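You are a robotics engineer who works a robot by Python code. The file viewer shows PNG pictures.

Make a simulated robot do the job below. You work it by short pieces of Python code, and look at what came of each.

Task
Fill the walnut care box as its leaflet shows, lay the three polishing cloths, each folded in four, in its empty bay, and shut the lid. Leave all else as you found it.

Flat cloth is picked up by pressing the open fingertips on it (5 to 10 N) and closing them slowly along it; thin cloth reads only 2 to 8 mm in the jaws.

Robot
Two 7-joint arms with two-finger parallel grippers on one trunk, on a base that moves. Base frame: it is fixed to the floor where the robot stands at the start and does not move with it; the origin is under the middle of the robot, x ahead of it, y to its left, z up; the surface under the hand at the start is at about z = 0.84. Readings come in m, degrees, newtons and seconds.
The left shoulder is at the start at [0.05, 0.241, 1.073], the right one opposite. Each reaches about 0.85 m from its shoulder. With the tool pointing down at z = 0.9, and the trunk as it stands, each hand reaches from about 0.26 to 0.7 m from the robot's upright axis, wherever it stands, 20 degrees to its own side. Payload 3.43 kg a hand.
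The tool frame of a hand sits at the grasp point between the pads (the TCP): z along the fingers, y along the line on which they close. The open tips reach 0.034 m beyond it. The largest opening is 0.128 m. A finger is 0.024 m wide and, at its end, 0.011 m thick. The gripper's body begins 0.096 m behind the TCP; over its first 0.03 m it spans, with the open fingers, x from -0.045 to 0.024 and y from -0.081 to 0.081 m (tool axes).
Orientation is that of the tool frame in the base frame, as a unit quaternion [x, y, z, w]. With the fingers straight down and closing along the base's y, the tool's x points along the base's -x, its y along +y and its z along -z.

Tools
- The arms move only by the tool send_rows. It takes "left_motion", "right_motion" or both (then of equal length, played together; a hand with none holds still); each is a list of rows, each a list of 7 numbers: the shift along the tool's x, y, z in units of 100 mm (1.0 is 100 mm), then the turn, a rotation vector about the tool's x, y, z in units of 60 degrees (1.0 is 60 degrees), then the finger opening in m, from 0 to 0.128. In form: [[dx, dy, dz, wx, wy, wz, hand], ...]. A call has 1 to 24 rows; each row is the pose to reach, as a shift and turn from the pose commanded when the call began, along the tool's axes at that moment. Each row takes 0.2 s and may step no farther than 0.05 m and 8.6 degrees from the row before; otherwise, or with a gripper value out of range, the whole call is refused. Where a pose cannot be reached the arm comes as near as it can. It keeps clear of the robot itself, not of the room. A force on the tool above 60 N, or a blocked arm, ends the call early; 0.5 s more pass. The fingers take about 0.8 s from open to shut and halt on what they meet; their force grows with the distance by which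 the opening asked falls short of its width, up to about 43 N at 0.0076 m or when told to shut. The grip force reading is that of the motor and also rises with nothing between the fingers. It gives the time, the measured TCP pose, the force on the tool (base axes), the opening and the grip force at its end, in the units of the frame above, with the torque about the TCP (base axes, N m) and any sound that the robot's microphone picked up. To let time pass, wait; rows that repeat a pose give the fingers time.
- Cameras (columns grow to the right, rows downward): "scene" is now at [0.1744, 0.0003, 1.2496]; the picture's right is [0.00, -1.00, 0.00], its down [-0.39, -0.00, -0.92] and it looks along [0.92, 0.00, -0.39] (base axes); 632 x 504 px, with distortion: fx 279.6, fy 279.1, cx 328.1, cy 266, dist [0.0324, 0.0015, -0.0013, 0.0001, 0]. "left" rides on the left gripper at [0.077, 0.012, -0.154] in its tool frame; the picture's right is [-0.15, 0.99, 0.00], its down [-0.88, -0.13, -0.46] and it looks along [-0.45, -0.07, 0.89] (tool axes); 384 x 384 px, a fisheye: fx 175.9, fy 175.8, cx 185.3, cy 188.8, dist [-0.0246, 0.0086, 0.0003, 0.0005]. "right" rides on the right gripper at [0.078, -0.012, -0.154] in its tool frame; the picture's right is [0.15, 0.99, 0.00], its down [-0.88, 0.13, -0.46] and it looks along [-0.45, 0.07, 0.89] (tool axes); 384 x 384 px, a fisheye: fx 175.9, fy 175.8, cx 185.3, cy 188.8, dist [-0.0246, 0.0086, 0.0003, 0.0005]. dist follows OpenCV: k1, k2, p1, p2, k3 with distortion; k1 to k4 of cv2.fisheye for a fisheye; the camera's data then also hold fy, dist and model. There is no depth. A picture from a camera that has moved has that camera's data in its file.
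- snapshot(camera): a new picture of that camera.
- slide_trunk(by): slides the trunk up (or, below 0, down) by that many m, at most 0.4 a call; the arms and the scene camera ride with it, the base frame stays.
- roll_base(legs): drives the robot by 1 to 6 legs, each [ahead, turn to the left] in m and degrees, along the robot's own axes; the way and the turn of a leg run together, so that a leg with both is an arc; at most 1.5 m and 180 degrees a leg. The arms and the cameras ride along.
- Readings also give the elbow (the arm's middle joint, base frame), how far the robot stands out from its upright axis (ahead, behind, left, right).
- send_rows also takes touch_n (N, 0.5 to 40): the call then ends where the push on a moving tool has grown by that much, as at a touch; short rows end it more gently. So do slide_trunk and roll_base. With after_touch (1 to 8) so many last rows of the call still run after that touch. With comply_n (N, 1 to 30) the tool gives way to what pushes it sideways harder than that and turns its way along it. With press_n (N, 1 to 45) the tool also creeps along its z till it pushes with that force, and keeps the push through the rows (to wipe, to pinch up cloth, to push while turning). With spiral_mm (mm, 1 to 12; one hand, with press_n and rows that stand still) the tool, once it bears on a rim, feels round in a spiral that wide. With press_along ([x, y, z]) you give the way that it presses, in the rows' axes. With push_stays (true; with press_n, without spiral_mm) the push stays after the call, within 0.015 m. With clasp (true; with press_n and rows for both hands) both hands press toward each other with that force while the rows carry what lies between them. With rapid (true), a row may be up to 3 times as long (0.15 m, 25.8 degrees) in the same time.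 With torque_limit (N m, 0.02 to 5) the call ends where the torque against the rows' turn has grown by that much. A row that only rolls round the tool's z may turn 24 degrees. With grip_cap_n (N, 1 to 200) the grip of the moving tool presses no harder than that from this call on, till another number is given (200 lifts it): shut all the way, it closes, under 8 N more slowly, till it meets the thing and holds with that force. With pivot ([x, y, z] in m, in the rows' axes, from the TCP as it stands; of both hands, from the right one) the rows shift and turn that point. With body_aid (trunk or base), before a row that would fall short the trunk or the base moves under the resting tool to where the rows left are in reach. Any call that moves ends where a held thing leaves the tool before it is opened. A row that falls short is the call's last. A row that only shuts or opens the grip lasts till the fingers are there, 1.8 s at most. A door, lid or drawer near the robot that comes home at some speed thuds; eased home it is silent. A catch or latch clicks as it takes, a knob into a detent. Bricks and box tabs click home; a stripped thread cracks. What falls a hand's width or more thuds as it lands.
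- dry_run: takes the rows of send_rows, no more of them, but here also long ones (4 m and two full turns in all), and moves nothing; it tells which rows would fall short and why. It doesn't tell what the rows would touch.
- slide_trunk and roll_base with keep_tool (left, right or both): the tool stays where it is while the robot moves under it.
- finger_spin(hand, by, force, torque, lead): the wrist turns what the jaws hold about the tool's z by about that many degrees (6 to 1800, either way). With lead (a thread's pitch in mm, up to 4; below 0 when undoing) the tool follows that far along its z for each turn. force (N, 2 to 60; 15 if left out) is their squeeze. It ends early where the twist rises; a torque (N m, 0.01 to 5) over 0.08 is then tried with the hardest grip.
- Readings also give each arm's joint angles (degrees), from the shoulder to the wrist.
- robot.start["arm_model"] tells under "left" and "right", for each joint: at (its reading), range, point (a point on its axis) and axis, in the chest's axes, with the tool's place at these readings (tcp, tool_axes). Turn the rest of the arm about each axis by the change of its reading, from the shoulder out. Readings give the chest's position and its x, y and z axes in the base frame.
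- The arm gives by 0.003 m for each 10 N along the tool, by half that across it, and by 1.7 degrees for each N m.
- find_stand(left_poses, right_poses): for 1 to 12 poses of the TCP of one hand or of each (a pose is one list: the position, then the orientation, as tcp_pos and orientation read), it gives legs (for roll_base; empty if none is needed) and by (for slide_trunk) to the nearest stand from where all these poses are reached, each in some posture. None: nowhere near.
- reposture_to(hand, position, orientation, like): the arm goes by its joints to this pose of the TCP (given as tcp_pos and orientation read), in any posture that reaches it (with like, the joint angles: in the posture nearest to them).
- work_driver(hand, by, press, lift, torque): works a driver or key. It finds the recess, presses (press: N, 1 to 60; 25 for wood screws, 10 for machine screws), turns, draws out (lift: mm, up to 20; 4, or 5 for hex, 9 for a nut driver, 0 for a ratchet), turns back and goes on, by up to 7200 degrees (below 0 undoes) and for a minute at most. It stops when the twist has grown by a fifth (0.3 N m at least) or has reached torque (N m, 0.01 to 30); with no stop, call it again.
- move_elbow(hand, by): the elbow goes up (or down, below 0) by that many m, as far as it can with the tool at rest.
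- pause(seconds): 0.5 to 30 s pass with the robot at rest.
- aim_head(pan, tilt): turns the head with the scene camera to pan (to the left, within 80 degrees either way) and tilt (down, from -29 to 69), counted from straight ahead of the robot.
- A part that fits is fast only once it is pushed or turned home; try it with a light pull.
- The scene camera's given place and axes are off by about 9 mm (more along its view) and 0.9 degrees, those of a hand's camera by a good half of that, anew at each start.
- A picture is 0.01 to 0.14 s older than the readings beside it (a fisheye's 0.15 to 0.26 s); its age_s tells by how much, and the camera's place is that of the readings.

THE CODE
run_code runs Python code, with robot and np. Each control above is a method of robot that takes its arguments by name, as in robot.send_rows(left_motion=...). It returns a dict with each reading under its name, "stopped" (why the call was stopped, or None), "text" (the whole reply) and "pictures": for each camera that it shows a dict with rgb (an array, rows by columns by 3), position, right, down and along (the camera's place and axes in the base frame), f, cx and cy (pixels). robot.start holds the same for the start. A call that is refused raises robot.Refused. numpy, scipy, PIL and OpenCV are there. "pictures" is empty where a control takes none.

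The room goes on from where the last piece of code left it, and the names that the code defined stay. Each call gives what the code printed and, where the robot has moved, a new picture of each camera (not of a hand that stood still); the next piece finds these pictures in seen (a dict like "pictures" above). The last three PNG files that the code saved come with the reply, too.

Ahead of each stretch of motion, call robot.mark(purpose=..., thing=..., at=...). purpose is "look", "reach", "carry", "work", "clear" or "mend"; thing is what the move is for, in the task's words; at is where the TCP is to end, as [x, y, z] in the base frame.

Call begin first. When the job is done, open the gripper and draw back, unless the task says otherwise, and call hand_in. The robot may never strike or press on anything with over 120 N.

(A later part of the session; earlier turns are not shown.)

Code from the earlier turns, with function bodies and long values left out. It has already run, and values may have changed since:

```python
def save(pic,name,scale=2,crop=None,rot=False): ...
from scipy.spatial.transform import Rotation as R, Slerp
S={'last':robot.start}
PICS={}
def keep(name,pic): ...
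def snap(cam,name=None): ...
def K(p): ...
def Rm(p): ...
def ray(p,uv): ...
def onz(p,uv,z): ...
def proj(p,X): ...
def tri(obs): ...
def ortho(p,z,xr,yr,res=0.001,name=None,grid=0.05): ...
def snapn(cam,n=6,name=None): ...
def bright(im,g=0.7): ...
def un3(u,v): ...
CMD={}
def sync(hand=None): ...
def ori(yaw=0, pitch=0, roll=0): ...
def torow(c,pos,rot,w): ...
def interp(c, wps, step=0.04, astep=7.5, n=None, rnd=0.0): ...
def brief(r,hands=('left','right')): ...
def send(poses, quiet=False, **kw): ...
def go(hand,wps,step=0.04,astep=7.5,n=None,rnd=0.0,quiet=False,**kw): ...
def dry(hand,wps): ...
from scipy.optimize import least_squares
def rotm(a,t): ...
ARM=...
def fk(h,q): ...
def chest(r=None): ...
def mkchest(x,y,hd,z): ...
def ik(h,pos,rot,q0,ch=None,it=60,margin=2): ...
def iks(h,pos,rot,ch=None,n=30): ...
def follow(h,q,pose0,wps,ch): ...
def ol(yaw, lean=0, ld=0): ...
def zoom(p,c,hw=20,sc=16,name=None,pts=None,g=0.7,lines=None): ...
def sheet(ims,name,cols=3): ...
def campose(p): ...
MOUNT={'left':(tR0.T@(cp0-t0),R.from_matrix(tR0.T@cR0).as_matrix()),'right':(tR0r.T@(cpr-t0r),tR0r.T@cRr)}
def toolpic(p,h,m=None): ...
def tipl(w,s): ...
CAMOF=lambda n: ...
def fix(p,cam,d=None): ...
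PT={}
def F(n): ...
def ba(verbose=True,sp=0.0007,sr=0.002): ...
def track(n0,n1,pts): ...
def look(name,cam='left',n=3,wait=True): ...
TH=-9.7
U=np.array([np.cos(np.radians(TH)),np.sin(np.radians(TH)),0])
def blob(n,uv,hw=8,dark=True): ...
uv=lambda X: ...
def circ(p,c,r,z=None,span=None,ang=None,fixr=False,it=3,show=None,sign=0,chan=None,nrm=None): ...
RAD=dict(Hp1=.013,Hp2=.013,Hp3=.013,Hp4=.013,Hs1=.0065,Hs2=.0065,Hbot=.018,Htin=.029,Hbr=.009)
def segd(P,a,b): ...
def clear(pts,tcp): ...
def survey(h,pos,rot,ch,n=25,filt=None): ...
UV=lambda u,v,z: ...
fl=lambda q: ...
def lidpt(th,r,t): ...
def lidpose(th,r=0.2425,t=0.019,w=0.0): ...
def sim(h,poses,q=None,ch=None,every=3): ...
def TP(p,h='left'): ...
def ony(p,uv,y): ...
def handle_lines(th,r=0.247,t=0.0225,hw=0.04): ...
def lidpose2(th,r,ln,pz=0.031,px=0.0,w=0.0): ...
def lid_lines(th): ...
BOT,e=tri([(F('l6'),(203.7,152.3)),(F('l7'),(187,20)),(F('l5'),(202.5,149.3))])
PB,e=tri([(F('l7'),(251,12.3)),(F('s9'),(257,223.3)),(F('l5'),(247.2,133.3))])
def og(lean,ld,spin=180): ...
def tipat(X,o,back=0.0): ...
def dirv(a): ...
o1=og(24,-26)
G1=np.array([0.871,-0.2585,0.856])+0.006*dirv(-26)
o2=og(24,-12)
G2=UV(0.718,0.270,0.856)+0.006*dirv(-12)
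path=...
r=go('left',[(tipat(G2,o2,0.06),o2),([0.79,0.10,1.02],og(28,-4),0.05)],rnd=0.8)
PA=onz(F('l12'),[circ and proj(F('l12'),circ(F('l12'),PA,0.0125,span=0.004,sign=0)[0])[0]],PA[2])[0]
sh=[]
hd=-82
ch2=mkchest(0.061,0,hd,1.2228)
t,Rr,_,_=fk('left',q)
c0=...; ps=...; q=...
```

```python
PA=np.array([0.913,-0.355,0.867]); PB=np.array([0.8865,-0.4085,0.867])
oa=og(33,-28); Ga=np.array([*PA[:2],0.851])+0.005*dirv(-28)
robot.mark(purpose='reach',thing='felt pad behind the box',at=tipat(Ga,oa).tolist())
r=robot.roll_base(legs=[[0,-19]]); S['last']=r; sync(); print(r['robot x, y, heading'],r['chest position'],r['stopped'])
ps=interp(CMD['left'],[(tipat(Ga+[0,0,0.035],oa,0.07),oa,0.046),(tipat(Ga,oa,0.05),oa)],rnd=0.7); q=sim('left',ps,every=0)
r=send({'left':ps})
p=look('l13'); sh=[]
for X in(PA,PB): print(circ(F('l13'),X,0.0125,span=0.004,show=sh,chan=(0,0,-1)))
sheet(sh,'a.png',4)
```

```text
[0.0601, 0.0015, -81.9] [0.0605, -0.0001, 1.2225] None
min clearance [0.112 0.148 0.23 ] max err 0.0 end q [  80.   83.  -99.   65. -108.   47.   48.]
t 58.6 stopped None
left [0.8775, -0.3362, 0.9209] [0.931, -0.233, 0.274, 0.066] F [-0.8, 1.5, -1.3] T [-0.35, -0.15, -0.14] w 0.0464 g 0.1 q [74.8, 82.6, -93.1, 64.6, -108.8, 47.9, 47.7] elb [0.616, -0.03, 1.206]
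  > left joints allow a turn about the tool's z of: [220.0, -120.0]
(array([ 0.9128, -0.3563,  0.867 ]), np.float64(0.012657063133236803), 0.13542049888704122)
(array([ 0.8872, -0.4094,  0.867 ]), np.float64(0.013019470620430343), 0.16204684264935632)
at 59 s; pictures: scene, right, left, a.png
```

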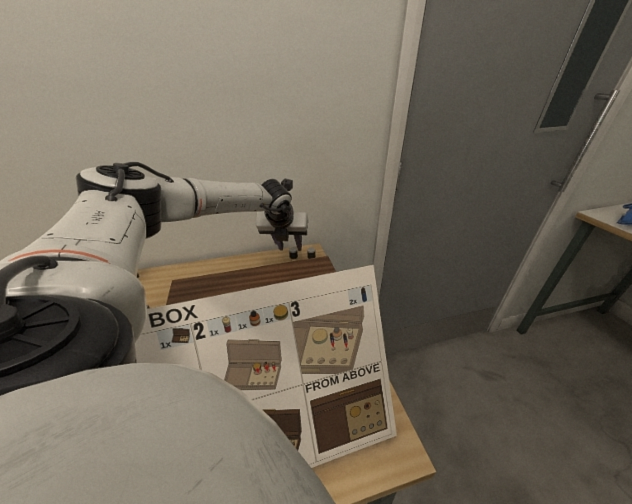

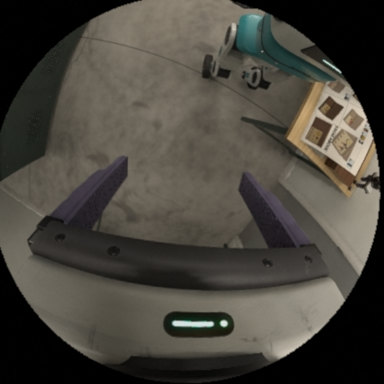

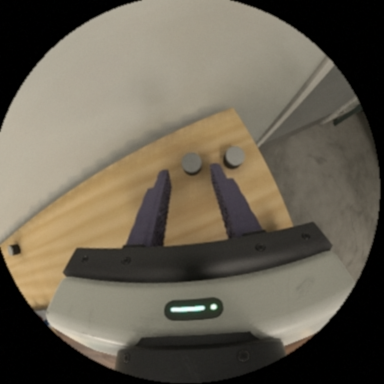

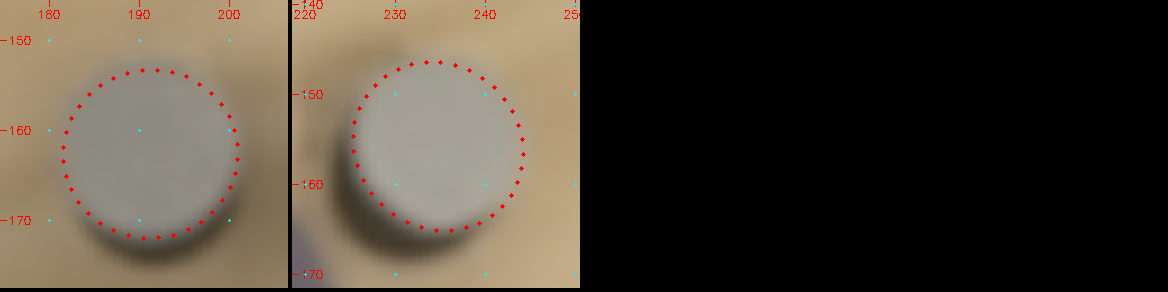

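```python
def grip(hand,cap,lo,hi):
    r=go(hand,[(None,None,0.0)],n=1,grip_cap_n=cap,quiet=True); w=r[hand+'_width']; print('grip',w,r[hand+'_finger_force'],r[hand+'_ft_force'],r['stopped']); assert lo<w<hi; return r
def fetch(X,ld,v):
    oa=og(33,ld); Ga=np.array([*X[:2],0.851])+0.005*dirv(ld); ob=og(33,3); Gb=UV(0.872,v,0.8512)+0.005*dirv(3)
    ps=interp(CMD['left'],[(tipat(Ga,oa),oa,0.042)],step=0.02); sim('left',ps,every=0)
    r=send({'left':ps}); assert not r['stopped']
    grip('left',10,0.021,0.028)
    robot.mark(purpose='carry',thing='felt pad, to a spot beside the box',at=tipat(Gb,ob).tolist())
    ps=interp(CMD['left'],[(tipat(Ga+[0,0,0.045],oa,0.02),oa),(tipat(UV(0.91,0.0,0.955),og(33,-12)),og(33,-12)),(tipat(Gb+[0.01,0,0.085],ob),ob),(tipat(Gb+[0,0,0.012],ob),ob)],rnd=0.9)+[(tipat(Gb+[0,0,0.004],ob),ob,0.0),(tipat(Gb,ob),ob,0.0)]
    sim('left',ps,every=0); r=send({'left':ps}); assert not r['stopped']
    return Gb,ob
Gb,ob=fetch([0.9128,-0.3563],-28,0.295)
```

```text
min clearance [0.095 0.135 0.295] max err 0.0 end q [  70.   74.  -95.   49. -100.   40.   40.]
t 60.2 stopped None
left [0.9005, -0.3504, 0.8794] [0.931, -0.233, 0.274, 0.066] F [-1.7, 0.7, 1.2] T [-0.17, -0.25, -0.18] w 0.0433 g 0.1 q [72.9, 73.6, -99.6, 48.5, -98.2, 39.8, 40.2] elb [0.609, -0.075, 1.188]
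  > left joints allow a turn about the tool's z of: [210.0, -130.0]
grip 0.0258 11.3 [-1.8, 0.5, 1.1] None
min clearance [0.108 0.148 0.256] max err 0.0 end q [  95.  136. -116.   76. -110.   39.   39.]
t 66.0 stopped None
left [0.8964, 0.1432, 0.8799] [0.958, 0.023, 0.285, -0.007] F [-1.2, 1.6, -1.4] T [-0.39, -0.27, -0.28] w 0.0258 g 10.6 q [95.0, 135.7, -116.6, 75.4, -109.3, 38.2, 38.5] elb [0.504, 0.222, 1.196]
  > left joints allow a turn about the tool's z of: [210.0, -180.0]
at 66 s; pictures: scene, left
```

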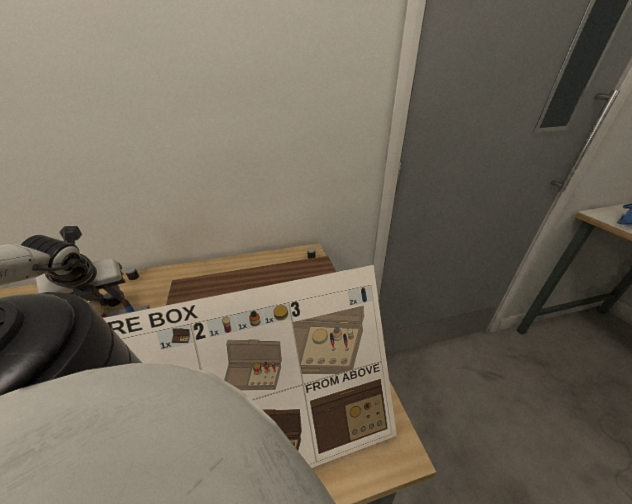

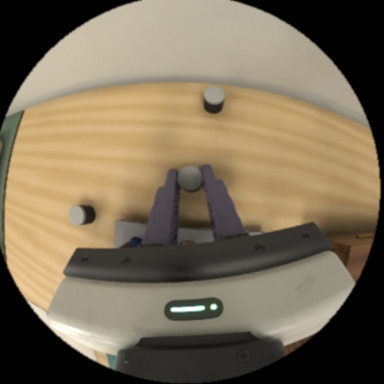

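```python
robot.mark(purpose='clear',thing='felt pad',at=tipat(Gb+[0,0,0.06],ob,0.03).tolist())
r=go('left',[(None,None,0.042)],n=1,quiet=True)
PB=np.array([0.8872,-0.4096,0.867]); oa=og(33,-32); Ga=np.array([*PB[:2],0.851])+0.005*dirv(-32)
ps=interp(CMD['left'],[(tipat(Gb+[0,0,0.08],ob,0.025),ob),(tipat(UV(0.91,0.0,0.96),og(33,-14)),og(33,-14)),(tipat(Ga+[0,0,0.03],oa,0.06),oa,0.046),(tipat(Ga,oa,0.045),oa)],rnd=0.9); sim('left',ps,every=0)
robot.mark(purpose='reach',thing='felt pad behind the box',at=tipat(Ga,oa).tolist())
r=send({'left':ps})
p=look('l14'); sh=[]
c,rr,e=circ(F('l14'),PB,0.0125,span=0.004,show=sh,chan=(0,0,-1)); print(c,rr,e)
assert np.linalg.norm(c-PB)<0.004
Gb,ob=fetch(c,-32,0.225)
```

```text
min clearance [0.105 0.146 0.246] max err 0.0 end q [  76.   76.  -94.   61. -109.   48.   47.]
t 70.4 stopped None
left [0.8552, -0.3895, 0.9164] [0.921, -0.264, 0.274, 0.078] F [-2.6, -0.6, 0.0] T [-0.04, -0.4, 0.12] w 0.0448 g 0.1 q [73.6, 75.8, -90.3, 60.9, -110.0, 48.5, 46.7] elb [0.612, -0.065, 1.196]
  > left joints allow a turn about the tool's z of: [220.0, -120.0]
[ 0.887  -0.4096  0.867 ] 0.012855130396253182 0.26230222142062265
min clearance [0.088 0.125 0.282] max err 0.0 end q [  69.   68.  -90.   45. -103.   42.   38.]
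t 72.0 stopped None
left [0.8755, -0.4026, 0.8791] [0.922, -0.263, 0.274, 0.078] F [0.4, 0.7, 0.9] T [-0.02, 0.24, -0.06] w 0.0422 g 0.1 q [71.8, 67.6, -94.9, 45.5, -100.8, 41.5, 39.0] elb [0.601, -0.105, 1.177]
  > left joints allow a turn about the tool's z of: [210.0, -130.0]
grip 0.0262 9.6 [0.5, 0.8, 1.1] None
min clearance [0.102 0.137 0.236] max err 0.0001 end q [  90.  131. -117.   84. -118.   40.   58.]
t 77.7 stopped None
left [0.8843, 0.0741, 0.8796] [0.958, 0.023, 0.285, -0.006] F [-0.7, 1.7, 1.4] T [-0.42, 0.14, -0.18] w 0.0262 g 8.8 q [89.1, 130.2, -117.4, 84.2, -117.9, 39.2, 58.4] elb [0.526, 0.204, 1.216]
  > left joints allow a turn about the tool's z of: [320.0, -150.0]
at 78 s; pictures: scene, left
```

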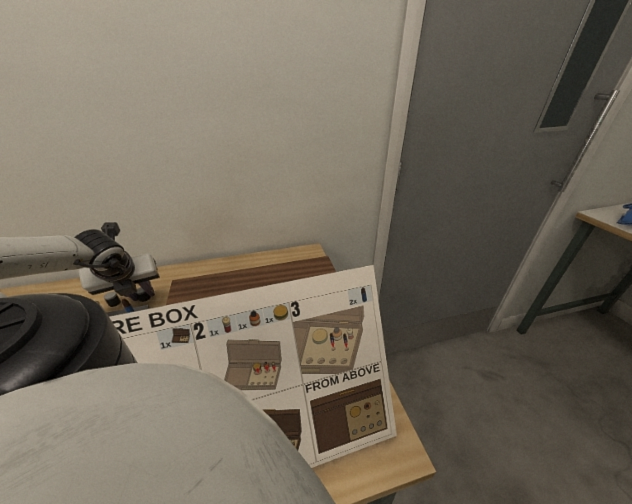

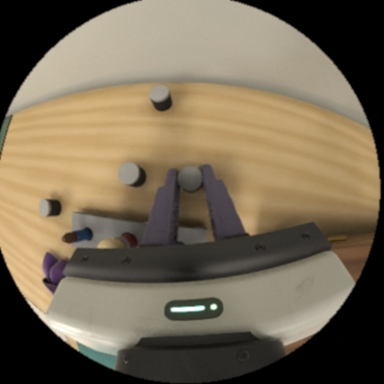

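```python
robot.mark(purpose='clear',thing='felt pad',at=tipat(Gb+[0,0,0.06],ob,0.03).tolist())
r=go('left',[(None,None,0.040)],n=1,quiet=True)
BR,BT=0.2475,0.0215
def barpose(th,depth=0.012,w=0.0,ln=None,du=0.0):
    ln=np.interp(th,[0,25,98.7],[-8,-6,10]) if ln is None else ln; o=ol(TH+90,ln,TH)
    return (lidpt(th,BR,BT)+du*U-o.apply([0,0,0.034-depth]),o,w)
pre=barpose(0,-0.035,0.014)
ps=interp(CMD['left'],[(tipat(Gb+[0,0,0.08],ob,0.025),ob),(UV(0.74,0.03,1.02),ol(TH+140,12,TH),0.025),(UV(0.60,-0.07,1.02),pre[1],0.014),pre],rnd=1.0,astep=8); q=sim('left',ps,every=0)
sim('left',[barpose(t) for t in np.linspace(0,98.7,21)],q,every=4)
robot.mark(purpose='reach',thing='lid handle of the care box',at=barpose(0)[0].tolist())
r=send({'left':ps})
p=look('l15'); zoom(p,(190,150),(70,70),7,'a.png',lines=[proj(F('l15'),x) for x in handle_lines(0,BR,BT)+lid_lines(0)[:1]])
```

```text
min clearance [0.154 0.147 0.084] max err 0.0 end q [ 67. 113. -76. 123. -79.  80.  -9.]
0 [ 0.55  -0.17   0.929] [ 64. 111. -83. 123. -84.  71.  -7.] 0.0 [0.59 0.11 1.27] [0.151 0.112 0.084]
4 [ 0.571 -0.173  1.012] [ 69. 114. -71. 121. -77.  86.  -9.] 0.0 [0.58 0.12 1.27] [0.154 0.174 0.091]
8 [ 0.617 -0.181  1.082] [ 71. 111. -59. 112. -76. 100. -13.] 0.0 [0.59 0.11 1.26] [0.15  0.179 0.129]
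12 [ 0.684 -0.193  1.132] [ 70. 104. -48.  97. -84. 111. -22.] 0.0 [0.6  0.08 1.26] [0.143 0.173 0.198]
16 [ 0.763 -0.206  1.155] [ 46.  97. -20.  78. -96. 113. -36.] 0.0001 [0.61 0.04 1.26] [0.143 0.181 0.281]
20 [ 0.845 -0.22   1.149] [ -6. 104.  14.  55. -89.  97. -50.] 0.0001 [ 0.61 -0.    1.3 ] [0.169 0.221 0.362]
min clearance [0.14  0.112 0.083] max err 0.0001 end q [ -6. 104.  14.  55. -89.  97. -50.]
t 82.4 stopped None
left [0.5559, -0.1699, 0.9753] [-0.643, 0.763, 0.054, -0.045] F [0.3, -0.6, -1.1] T [0.04, 0.35, 0.11] w 0.0129 g 0.1 q [66.1, 113.6, -76.0, 123.4, -78.3, 79.2, -8.8] elb [0.582, 0.119, 1.27]
  > left joints allow a turn about the tool's z of: [160.0, -180.0]
at 83 s; pictures: scene, left, a.png
```

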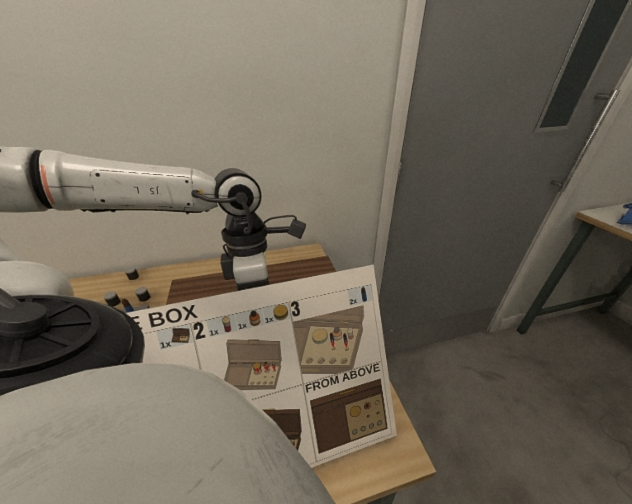

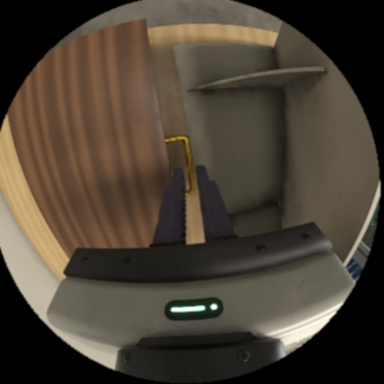

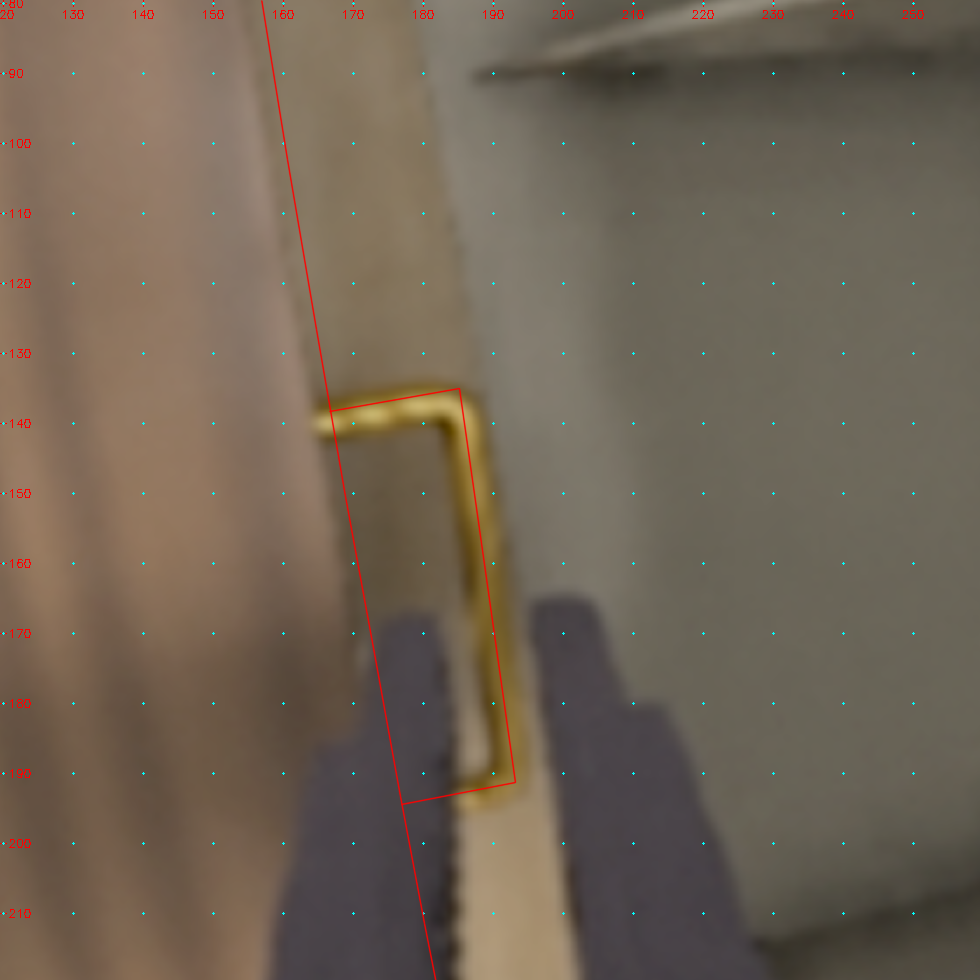

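```python
def barpose(th,depth=0.013,w=0.0,ln=None,du=0.0):
    ln=np.interp(th,[0,20,45,70,98.7],[-8,-6,6,18,24]) if ln is None else ln; o=ol(TH+90,ln,TH)
    return (lidpt(th,BR,BT)+du*U-o.apply([0,0,0.034-depth]),o,w)
sim('left',[barpose(t) for t in np.linspace(0,98.7,21)],every=2)
dry('left',[barpose(t)[:2] for t in np.linspace(0,98.7,12)])
r=go('left',[barpose(0,w=0.014)],step=0.016)
r=grip('left',15,0.003,0.010)
p=snapn('left',2,'l16'); zoom(p,(190,170),(50,50),7,'a.png',lines=[proj(F('l16'),x) for x in handle_lines(0,BR,BT)])
```

```text
0 [ 0.55  -0.17   0.928] [ 63. 111. -83. 124. -84.  71.  -7.] 0.0 [0.59 0.11 1.27] [0.151 0.111 0.084]
2 [ 0.557 -0.171  0.97 ] [ 66. 113. -77. 124. -80.  78.  -8.] 0.0 [0.58 0.12 1.27] [0.154 0.141 0.083]
4 [ 0.57  -0.173  1.011] [ 68. 114. -70. 122. -77.  86.  -9.] 0.0 [0.58 0.12 1.27] [0.154 0.174 0.091]
6 [ 0.59  -0.176  1.048] [ 69. 114. -63. 121. -78.  92.  -9.] 0.0 [0.58 0.12 1.27] [0.154 0.18  0.102]
8 [ 0.615 -0.181  1.081] [ 70. 113. -57. 118. -80.  98. -10.] 0.0 [0.58 0.12 1.27] [0.153 0.182 0.125]
10 [ 0.645 -0.186  1.109] [ 70. 111. -53. 114. -84. 102. -13.] 0.0 [0.59 0.11 1.27] [0.152 0.181 0.156]
12 [ 0.68  -0.192  1.13 ] [ 69. 109. -49. 109. -89. 104. -17.] 0.0 [0.59 0.1  1.26] [0.15  0.18  0.193]
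14 [ 0.717 -0.198  1.145] [ 68. 107. -46. 104. -95. 104. -21.] 0.0 [0.6  0.09 1.26] [0.148 0.178 0.233]
16 [ 0.758 -0.205  1.153] [  67.  103.  -44.   96. -101.  104.  -28.] 0.0 [0.6  0.07 1.26] [0.144 0.176 0.273]
18 [ 0.799 -0.212  1.153] [  65.  100.  -43.   87. -106.  102.  -34.] 0.0 [0.61 0.06 1.25] [0.14  0.173 0.31 ]
20 [ 0.84  -0.219  1.147] [  65.   96.  -41.   79. -112.   99.  -40.] 0.0 [0.61 0.04 1.24] [0.134 0.17  0.343]
min clearance [0.134 0.111 0.082] max err 0.0 end q [  65.   96.  -41.   79. -112.   99.  -40.]
every row is in reach
t 83.9 stopped None
left [0.5494, -0.1694, 0.9275] [-0.643, 0.763, 0.055, -0.046] F [1.5, 0.6, -0.8] T [-0.17, 0.42, -0.25] w 0.0129 g 0.1 q [62.3, 111.2, -82.4, 123.4, -83.3, 70.1, -7.5] elb [0.588, 0.106, 1.268]
  > left joints allow a turn about the tool's z of: [160.0, -180.0]
grip 0.008 15.9 [0.8, 0.2, -0.2] None
at 85 s; pictures: scene, left, a.png
```

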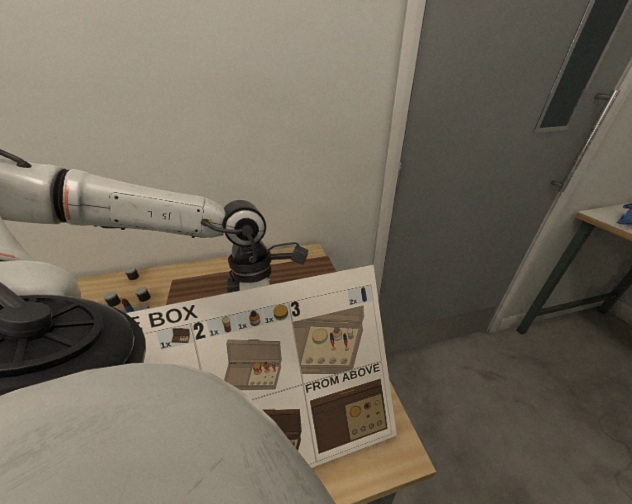

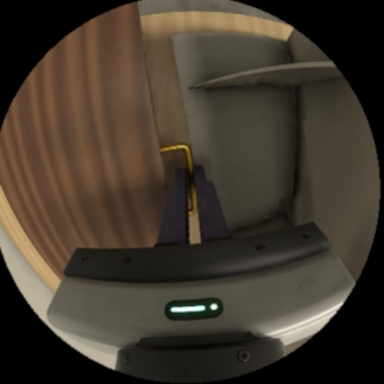

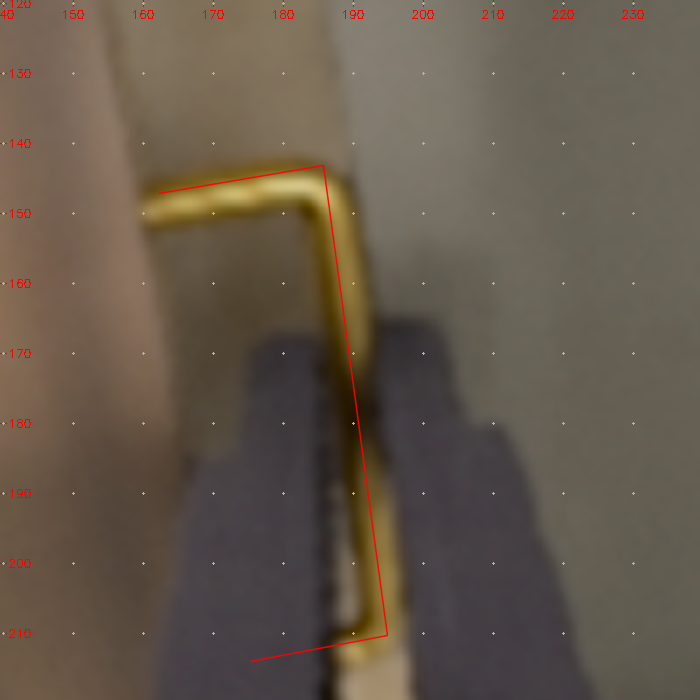

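```python
robot.mark(purpose='work',thing='lid of the care box, opened again',at=barpose(98)[0].tolist())
r=send({'left':[barpose(t) for t in [1,3,6,10,15,20,25,30,35,40,45]]})
p=snapn('left',1,'l17'); zoom(p,(190,170),(50,50),7,'a.png',lines=[proj(F('l17'),x) for x in handle_lines(45,BR,BT)])
```

```text
t 87.6 stopped None
left [0.6291, -0.1831, 1.0995] [-0.645, 0.763, -0.036, 0.03] F [-6.4, 0.1, 2.0] T [-0.21, -0.04, 0.19] w 0.008 g 16.0 q [71.0, 111.3, -55.3, 115.2, -81.7, 101.2, -11.2] elb [0.586, 0.113, 1.266]
  > left joints allow a turn about the tool's z of: [160.0, -180.0]
at 88 s; pictures: scene, left, a.png
```

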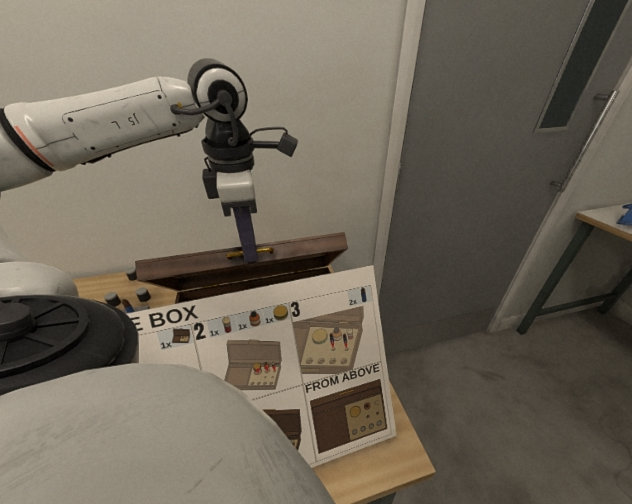

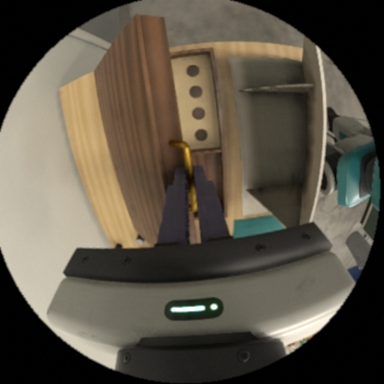

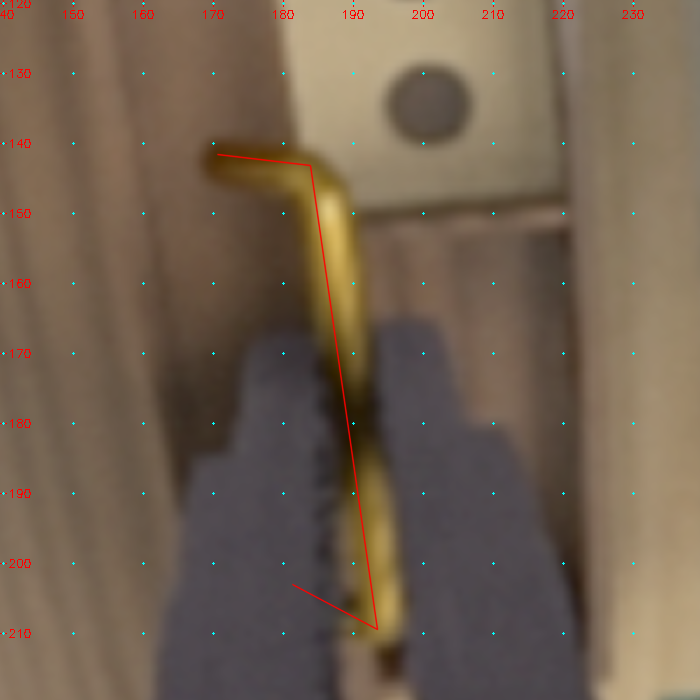

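```python
BR=0.2485
r=send({'left':[barpose(t) for t in [49,55,61,67,73,79,85,90,94,96.5,98,98.6]]})
p=look('l18'); brief(S['last'],['left']); save(bright(p['rgb']),'l.png',2)
```

```text
t 90.3 stopped None
left [0.841, -0.2196, 1.1472] [-0.629, 0.75, -0.159, 0.131] F [-1.6, 1.9, -3.9] T [-0.75, -0.29, -0.47] w 0.008 g 16.4 q [53.0, 97.7, -32.3, 78.0, -108.9, 96.6, -40.1] elb [0.61, 0.042, 1.254]
  > left joints allow a turn about the tool's z of: [130.0, -210.0]
t 90.8 stopped None
left [0.841, -0.2196, 1.1472] [-0.629, 0.75, -0.159, 0.131] F [-1.2, 1.8, -3.9] T [-0.72, -0.28, -0.45] w 0.008 g 16.2 q [53.0, 97.8, -32.4, 78.0, -108.9, 96.6, -40.0] elb [0.61, 0.042, 1.254]
at 91 s; pictures: scene, left, l.png
```

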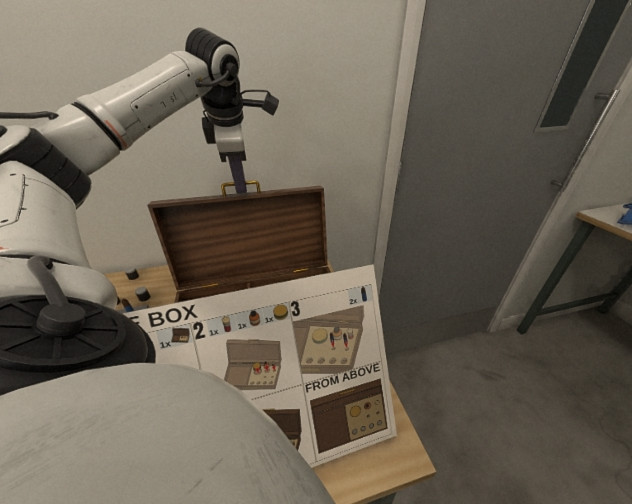

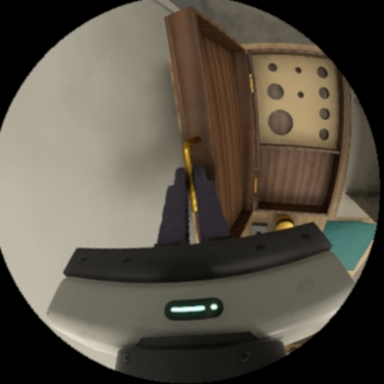

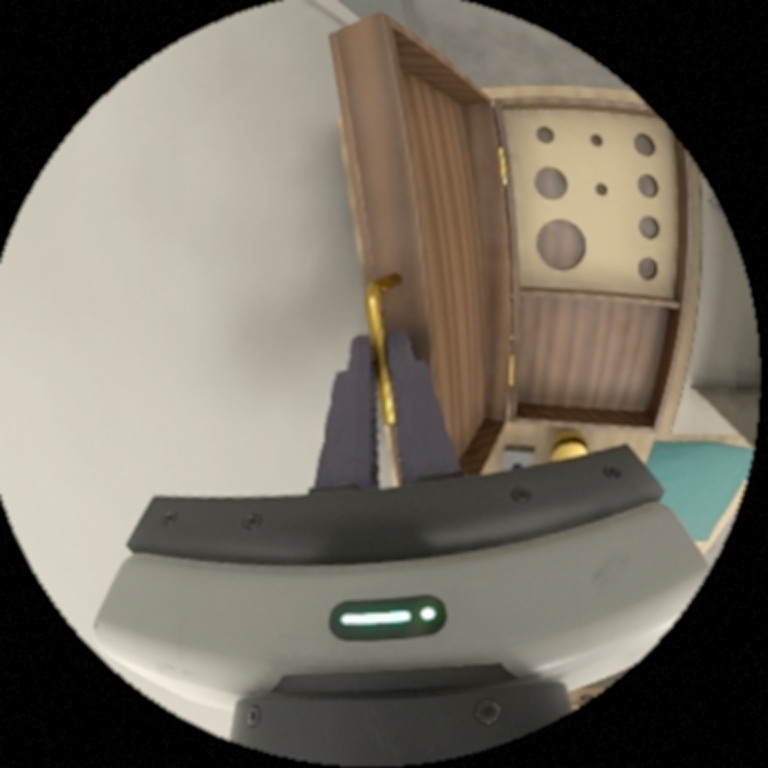

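```python
for k in RAD:
    c,r_,e=circ(F('l18'),PT[k],RAD[k],sign=1,span=0.005); print(k,((c-PT[k])*1000).round(1),round(r_,4),round(e,2))
g=barpose(98.6,-0.028,0.03)
robot.mark(purpose='clear',thing='lid handle of the care box',at=g[0].tolist())
r=go('left',[(None,None,0.02)],n=1,quiet=True)
r=go('left',[g],step=0.02)
robot.mark(purpose='reach',thing='wax tin',at=UV(0.715,0.195,0.89).tolist())
r=robot.roll_base(legs=[[0,20]]); S['last']=r; sync(); print(r['robot x, y, heading'],r['chest position'],r['stopped']); brief(r,['left'])
TS=UV(0.715,0.195,0.868)
ps=interp(CMD['left'],[([0.79,0.07,1.10],ol(62,16,0),0.06),(TS+[0,0,0.09],ol(45),0.078)],rnd=1); q=sim('left',ps,every=2)
ps2=interp(ps[-1],[(TS+[0,0,0.022],ol(45)),(TS+[0,0,0.11],ol(45)),(PT['Htin']+[0,0,0.12],ol(35)),(PT['Htin']+[0,0,0.04],ol(35))]); q=sim('left',ps2,q,every=2)
```

```text
Hp1 [1.9 1.5 0. ] 0.0136 0.08
Hp2 [1.9 1.4 0. ] 0.0137 0.0
Hp3 [1.4 1.7 0. ] 0.0137 0.08
Hp4 [1.4 1.9 0. ] 0.0136 0.09
Hs1 [1.5 1.5 0. ] 0.007 0.0
Hs2 [1.6 1.4 0. ] 0.007 0.0
Hbot [1.8 0.9 0. ] 0.0195 0.07
Htin [2.4 1.5 0. ] 0.0304 0.01
Hbr [2.2 1.5 0. ] 0.0102 0.0
t 92.8 stopped None
left [0.8242, -0.2168, 1.1853] [-0.63, 0.749, -0.158, 0.133] F [-0.7, 1.0, -2.2] T [-0.27, -0.41, -0.3] w 0.0296 g 0.1 q [54.2, 94.1, -22.6, 79.2, -114.8, 107.1, -41.3] elb [0.613, 0.028, 1.245]
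  > left joints allow a turn about the tool's z of: [130.0, -210.0]
[0.0614, -0.0047, -62.0] [0.0608, -0.0004, 1.2217] None
t 94.8 stopped None
left [0.8515, 0.058, 1.1848] [0.751, -0.627, 0.133, -0.159] F [-0.3, 1.6, -0.6] T [-0.37, -0.09, -0.26] w 0.0296 g 0.0 q [54.0, 94.4, -22.8, 79.4, -114.4, 106.8, -40.9] elb [0.569, 0.217, 1.246]
0 [0.84  0.06  1.168] [  52.  102.  -31.   83. -104.   99.  -44.] 0.0 [0.55 0.24 1.27] [0.191 0.238 0.321]
2 [0.816 0.065 1.136] [ 55. 109. -43.  90. -95.  91. -55.] 0.0 [0.53 0.27 1.28] [0.207 0.253 0.29 ]
4 [0.792 0.069 1.099] [ 58. 113. -52.  95. -89.  85. -68.] 0.0 [0.51 0.28 1.29] [0.216 0.249 0.259]
6 [0.765 0.071 1.033] [ 58. 113. -63.  97. -84.  79. -78.] 0.0 [0.51 0.28 1.29] [0.215 0.227 0.232]
8 [0.738 0.072 0.958] [ 57. 110. -74.  95. -80.  74. -88.] 0.0 [0.53 0.27 1.27] [0.207 0.199 0.217]
min clearance [0.191 0.199 0.217] max err 0.0001 end q [ 57. 110. -74.  95. -80.  74. -88.]
0 [0.738 0.072 0.92 ] [ 55. 108. -79.  94. -81.  67. -88.] 0.0 [0.53 0.26 1.27] [0.201 0.185 0.217]
2 [0.738 0.072 0.937] [ 56. 109. -77.  95. -81.  70. -88.] 0.0 [0.53 0.27 1.27] [0.204 0.191 0.217]
4 [0.736 0.035 0.978] [ 57. 106. -68.  95. -82.  80. -84.] 0.0 [0.54 0.26 1.26] [0.197 0.196 0.218]
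6 [ 0.733 -0.041  0.977] [ 58.  94. -61.  93. -88.  87. -77.] 0.0 [0.57 0.21 1.23] [0.161 0.172 0.225]
8 [ 0.73  -0.118  0.977] [ 61.  80. -58.  87. -95.  94. -74.] 0.0 [0.6  0.15 1.2 ] [0.116 0.14  0.232]
10 [ 0.726 -0.195  0.977] [  67.   65.  -58.   76. -102.   98.  -74.] 0.0 [0.6  0.08 1.17] [0.084 0.11  0.239]
12 [ 0.725 -0.231  0.935] [  65.   58.  -60.   69. -105.   94.  -76.] 0.0 [0.6  0.04 1.16] [0.07  0.098 0.242]
13 [ 0.725 -0.231  0.897] [  62.   57.  -60.   67. -106.   89.  -77.] 0.0 [0.6  0.04 1.14] [0.06  0.089 0.242]
min clearance [0.06  0.089 0.217] max err 0.0 end q [  62.   57.  -60.   67. -106.   89.  -77.]
at 95 s; pictures: scene, right, left
```

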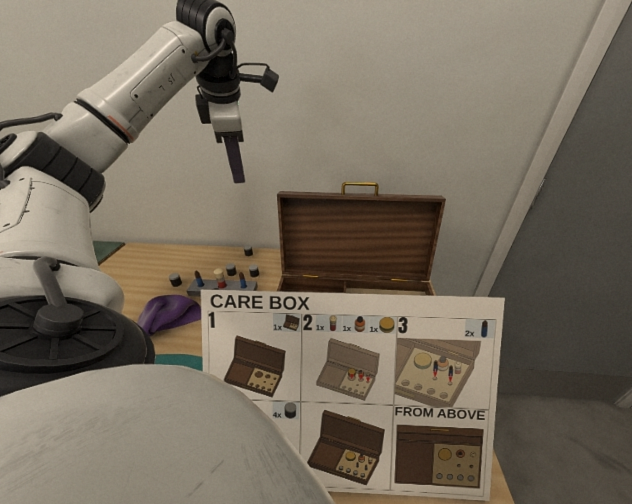

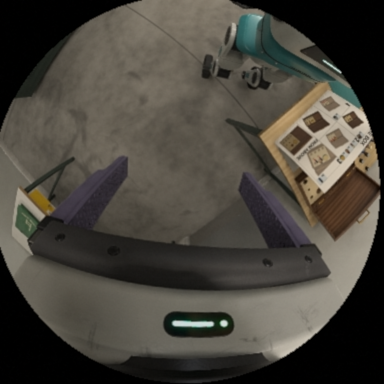

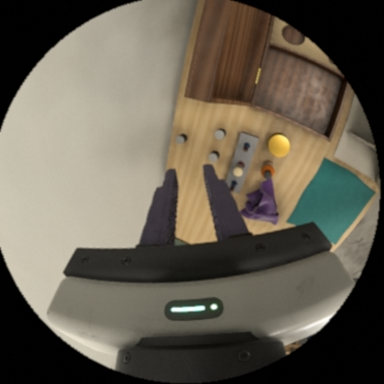

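```python
def ikj1(h,pos,rot,j1,q0,ch=None):
    cp,cR=ch or chest(); p=cR.T@(np.array(pos)-cp); Rt=cR.T@rot.as_matrix(); rg=ARM[h]['rg']
    def f(q):
        t,Rr,_,_=fk(h,q); return np.r_[(t-p)*100,30*R.from_matrix(Rt@Rr.T).as_rotvec(),(q[0]-j1)*0.02]
    s=least_squares(f,np.clip(q0,rg[:,0]+1,rg[:,1]-1),bounds=(rg[:,0]+.5,rg[:,1]-.5)); return s.x,np.linalg.norm(s.fun[:6])
def jpath(h,q0,q1,n=8):
    cp,cR=chest()
    for s in np.linspace(0,1,n):
        t,Rr,pts,_=fk(h,q0+(q1-q0)*s); t=cR@t+cp; print(uv(t),round(t[2],3),(cR@Rr)[:,2].round(2),clear(pts@cR.T+cp,t))
q0=np.array(S['last']['left_joint angles'])
for j1 in(95,105):
    q1,e=ikj1('left',TS+[0,0,0.09],ol(45),j1,[j1,110,-110,95,-100,85,-88]); print(q1.round(0),e)
    q=sim('left',ps2,q1,every=0)
    q=sim('left',interp(ps2[-1],[(PT['Hbr']+[0,0,0.12],ol(35)),(PT['Hbr']+[0,0,0.05],ol(35))]),q,every=0)
    q=sim('left',interp([PT['Hbr']+[0,0,0.05],ol(35),0],[(PT['Hbr']+[0,0,0.13],ol(35)),(PT['sL']+[0,0,0.13],ol(60)),(PT['sL']+[0,0,0.05],ol(60))]),q,every=0)
jpath('left',q0,q1)
```

```text
[ 95. 109. -98.  95. -92.  87. -87.] 2.4489218109535227e-14
min clearance [0.106 0.134 0.217] max err 0.0 end q [  85.   59. -100.   67.  -87.   76.  -75.]
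min clearance [0.093 0.1   0.242] max err 0.0001 end q [ 84.  29. -97.  28. -84.  81. -85.]
min clearance [0.11  0.121 0.244] max err 0.0001 end q [  99.  101. -115.   51.  -81.   77. -109.]
[ 105.  110. -104.   95.  -95.   90.  -87.] 4.103057624907471e-12
min clearance [0.116 0.146 0.217] max err 0.0 end q [  91.   59. -109.   67.  -82.   73.  -76.]
min clearance [0.098 0.106 0.242] max err 0.0001 end q [  86.   29. -105.   28.  -76.   79.  -85.]
min clearance [0.117 0.128 0.244] max err 0.0001 end q [ 112.  103. -121.   51.  -88.   80. -109.]
(0.83, 0.2) 1.185 [ 0.4   0.07 -0.91] [np.float64(0.171), np.float64(0.211), np.float64(0.337)]
(0.824, 0.202) 1.168 [ 0.39  0.09 -0.92] [np.float64(0.176), np.float64(0.217), np.float64(0.327)]
(0.817, 0.206) 1.144 [ 0.36  0.1  -0.93] [np.float64(0.18), np.float64(0.221), np.float64(0.313)]
(0.805, 0.211) 1.115 [ 0.31  0.1  -0.94] [np.float64(0.183), np.float64(0.221), np.float64(0.297)]
(0.79, 0.213) 1.08 [ 0.26  0.09 -0.96] [np.float64(0.185), np.float64(0.217), np.float64(0.279)]
(0.77, 0.213) 1.041 [ 0.18  0.07 -0.98] [np.float64(0.186), np.float64(0.208), np.float64(0.259)]
(0.745, 0.207) 1.0 [ 0.1   0.04 -0.99] [np.float64(0.186), np.float64(0.195), np.float64(0.238)]
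(0.715, 0.195) 0.958 [-0. -0. -1.] [np.float64(0.185), np.float64(0.178), np.float64(0.217)]
at 95 s; pictures: none, as the robot has not moved
```

```python
r=robot.reposture_to(hand='left',position=(TS+[0,0,0.09]).tolist(),orientation=ol(45).as_quat().tolist(),like=q1.tolist()); S['last']=r; brief(r,['left'])
p=look('l19'); sync()
sh=[]; c,rr,e=circ(F('l19'),TS,0.029,span=0.006,chan=(-0.5,-0.5,1),show=sh); print(c,rr,e,uv(c)); TS=c
BS=UV(0.718,0.270,0.902); c,rr,e=circ(F('l19'),BS,0.011,span=0.004,show=sh); print(c,rr,e,uv(c))
sheet(sh,'a.png',3); save(bright(p['rgb']),'l.png',2)
```

```text
t 97.6 stopped None
left [0.7373, 0.0717, 0.9576] [-0.383, 0.924, 0.0, 0.001] F [-0.1, 1.6, -0.8] T [-0.46, 0.09, 0.1] w 0.0296 g 0.0 q [98.3, 109.1, -100.5, 95.2, -93.0, 87.7, -86.7] elb [0.523, 0.282, 1.207]
[0.7378 0.0735 0.868 ] 0.02966153989583962 0.11513044636645783 (0.715, 0.197)
[0.7478 0.1458 0.902 ] 0.01229038039331194 0.26022694957475717 (0.713, 0.27)
at 98 s; pictures: scene, left, a.png, l.png
```

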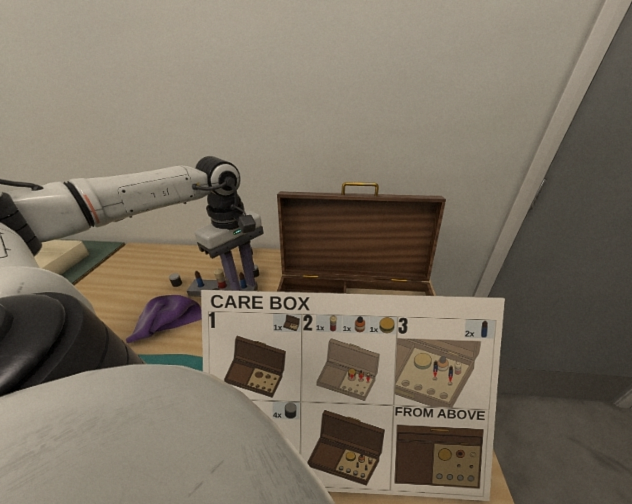

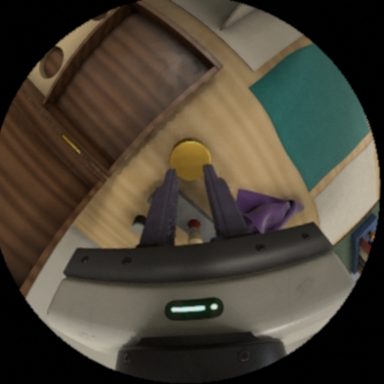

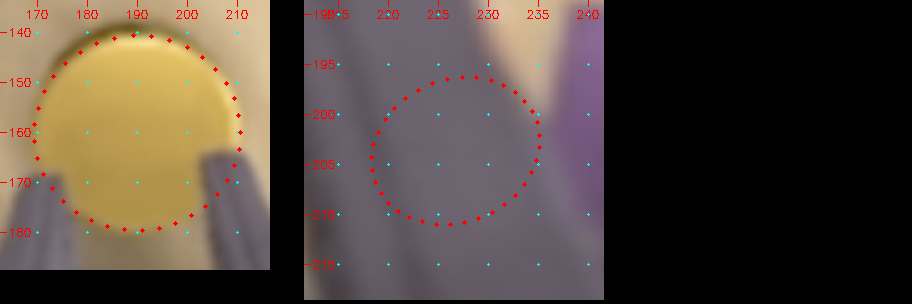

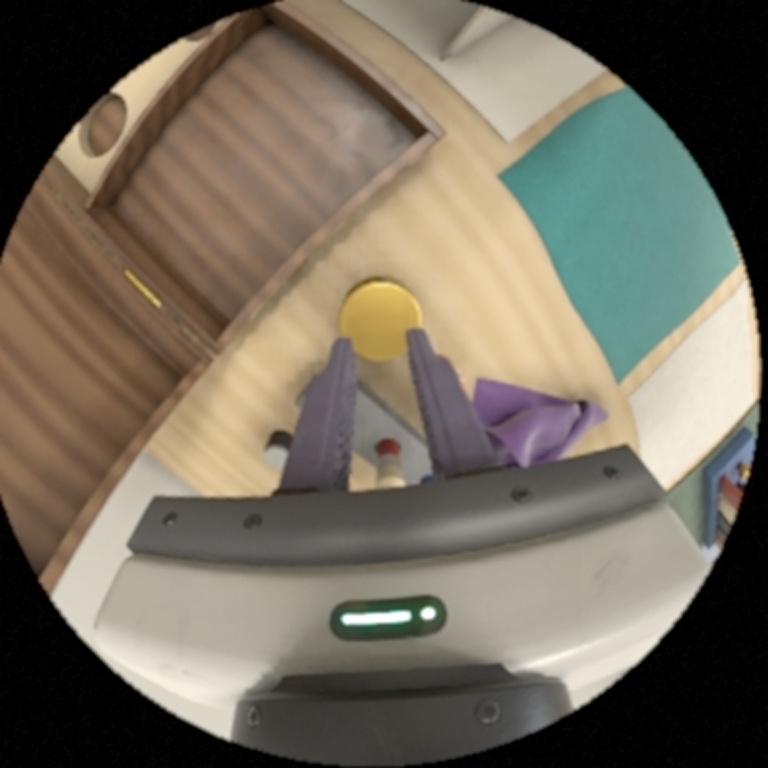

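```python
def down(hand,pos,rot,w,n):
    ps=interp(CMD[hand],[(pos,rot,w)],n=n); return send({hand:[(a,b,w) for a,b,_ in ps]},quiet=True)
g=np.array([*TS[:2],0.887])
robot.mark(purpose='reach',thing='wax tin',at=g.tolist())
r=down('left',g,ol(45),0.076,5); grip('left',15,0.054,0.062)
H={k:PT[k].copy() for k in RAD}
tgt=H['Htin']+[0.001,0.001,0]; oi=ol(35)
robot.mark(purpose='carry',thing='wax tin',at=[*tgt[:2],0.895])
ps=interp(CMD['left'],[(g+[-0.005,0,0.085],None),([tgt[0]-0.008,tgt[1],0.972],oi),([*tgt[:2],0.925],oi)],rnd=1.0); sim('left',ps,every=0)
r=send({'left':ps})
p=look('l20'); save(bright(p['rgb']),'l.png',2)
sh=[]
for k in RAD:
    if k!='Htin': c,r_,e=circ(F('l20'),PT[k],RAD[k],sign=1,span=0.004,show=sh); print(k,((c-PT[k])*1000).round(1),round(r_,4),round(e,2))
sheet(sh,'a.png',4)
```

```text
grip 0.0585 12.5 [0.3, -1.2, -1.8] None
min clearance [0.115 0.145 0.213] max err 0.0 end q [  90.   60. -102.   69.  -86.   79.  -75.]
t 104.1 stopped None
left [0.7261, -0.2298, 0.9253] [-0.302, 0.953, -0.001, 0.0] F [-0.3, 1.2, -1.4] T [-0.33, -0.05, -0.08] w 0.0585 g 12.0 q [88.7, 60.4, -99.8, 68.7, -86.6, 79.5, -74.7] elb [0.606, 0.041, 1.214]
  > left joints allow a turn about the tool's z of: [90.0, -240.0]
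Hp1 [0.5 2.2 0. ] 0.0139 0.09
Hp2 [0.9 2.  0. ] 0.014 0.01
Hp3 [0.4 2.2 0. ] 0.014 0.07
Hp4 [0.4 2.1 0. ] 0.014 0.1
Hs1 [0.5 2.1 0. ] 0.0074 0.01
Hs2 [0.7 2.1 0. ] 0.0073 0.01
Hbot [1.1 1.5 0. ] 0.0195 0.08
Hbr [1.5 2.1 0. ] 0.0103 0.04
at 105 s; pictures: scene, left, l.png, a.png
```

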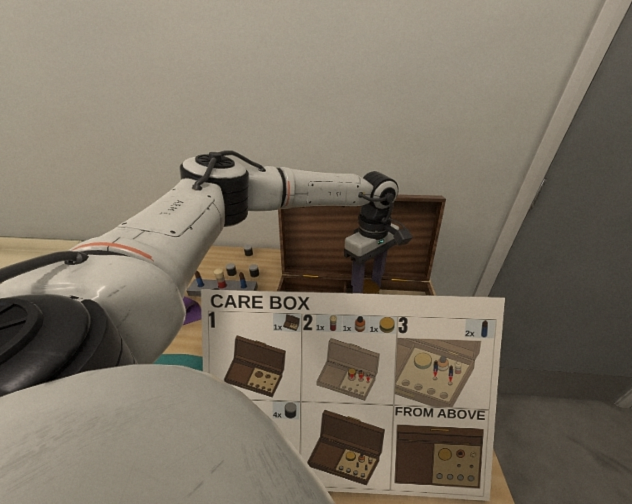

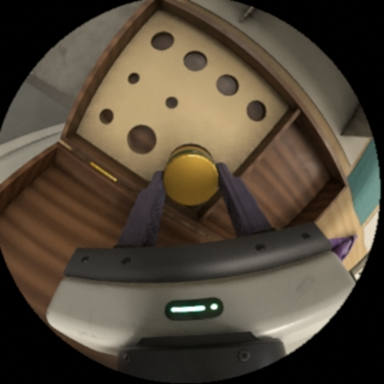

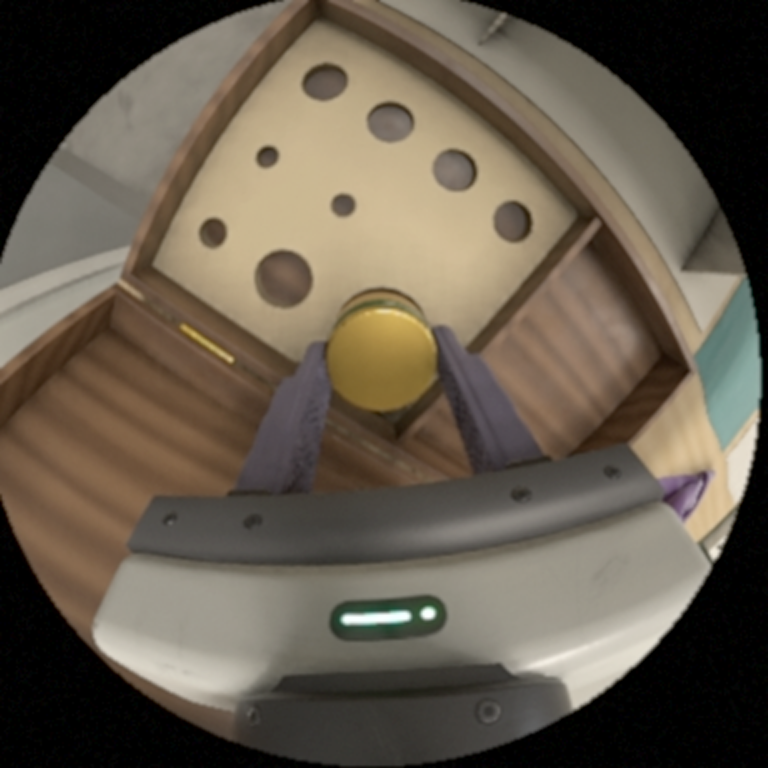

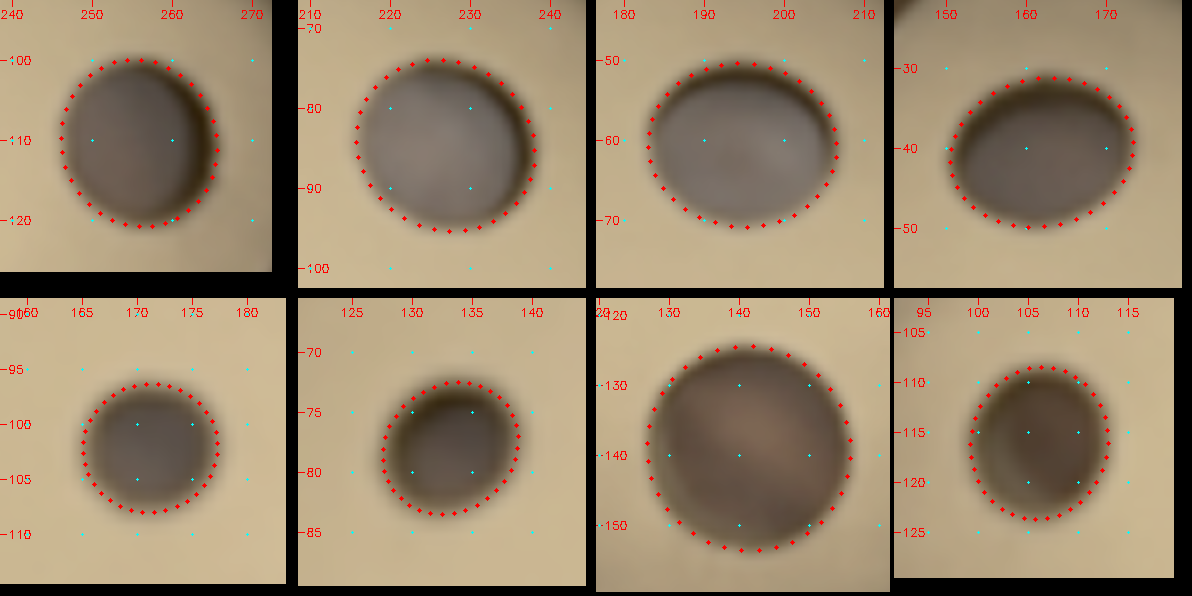

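```python
def toolof(p,h='left'):
    cp,cR=campose(p); Rt=cR@MOUNT[h][1].T; return cp-Rt@MOUNT[h][0],R.from_matrix(Rt)
tp,tr=toolof(PICS['l20']); print(tp,S['last']['left_tcp_pos'])
sh=[]
for an in((0,360),(-70,130)):
    c,rr,e=circ(F('l20'),tp-[0,0,0.019],0.0295,span=0.003,chan=(-0.5,-0.5,1),show=sh,ang=an); print(c,rr,e,tr.inv().apply(c-tp))
sheet(sh,'a.png',2)
```

```text
[ 0.7259 -0.2297  0.9248] [0.7255, -0.2295, 0.9249]
[ 0.7257 -0.2292  0.9058] 0.030099359645012466 0.27567278024346736 [-0.0002  0.0006  0.019 ]
[ 0.7264 -0.2289  0.9058] 0.029581439966928615 0.26372975100309326 [-0.0009  0.0005  0.019 ]
at 105 s; pictures: a.png
```

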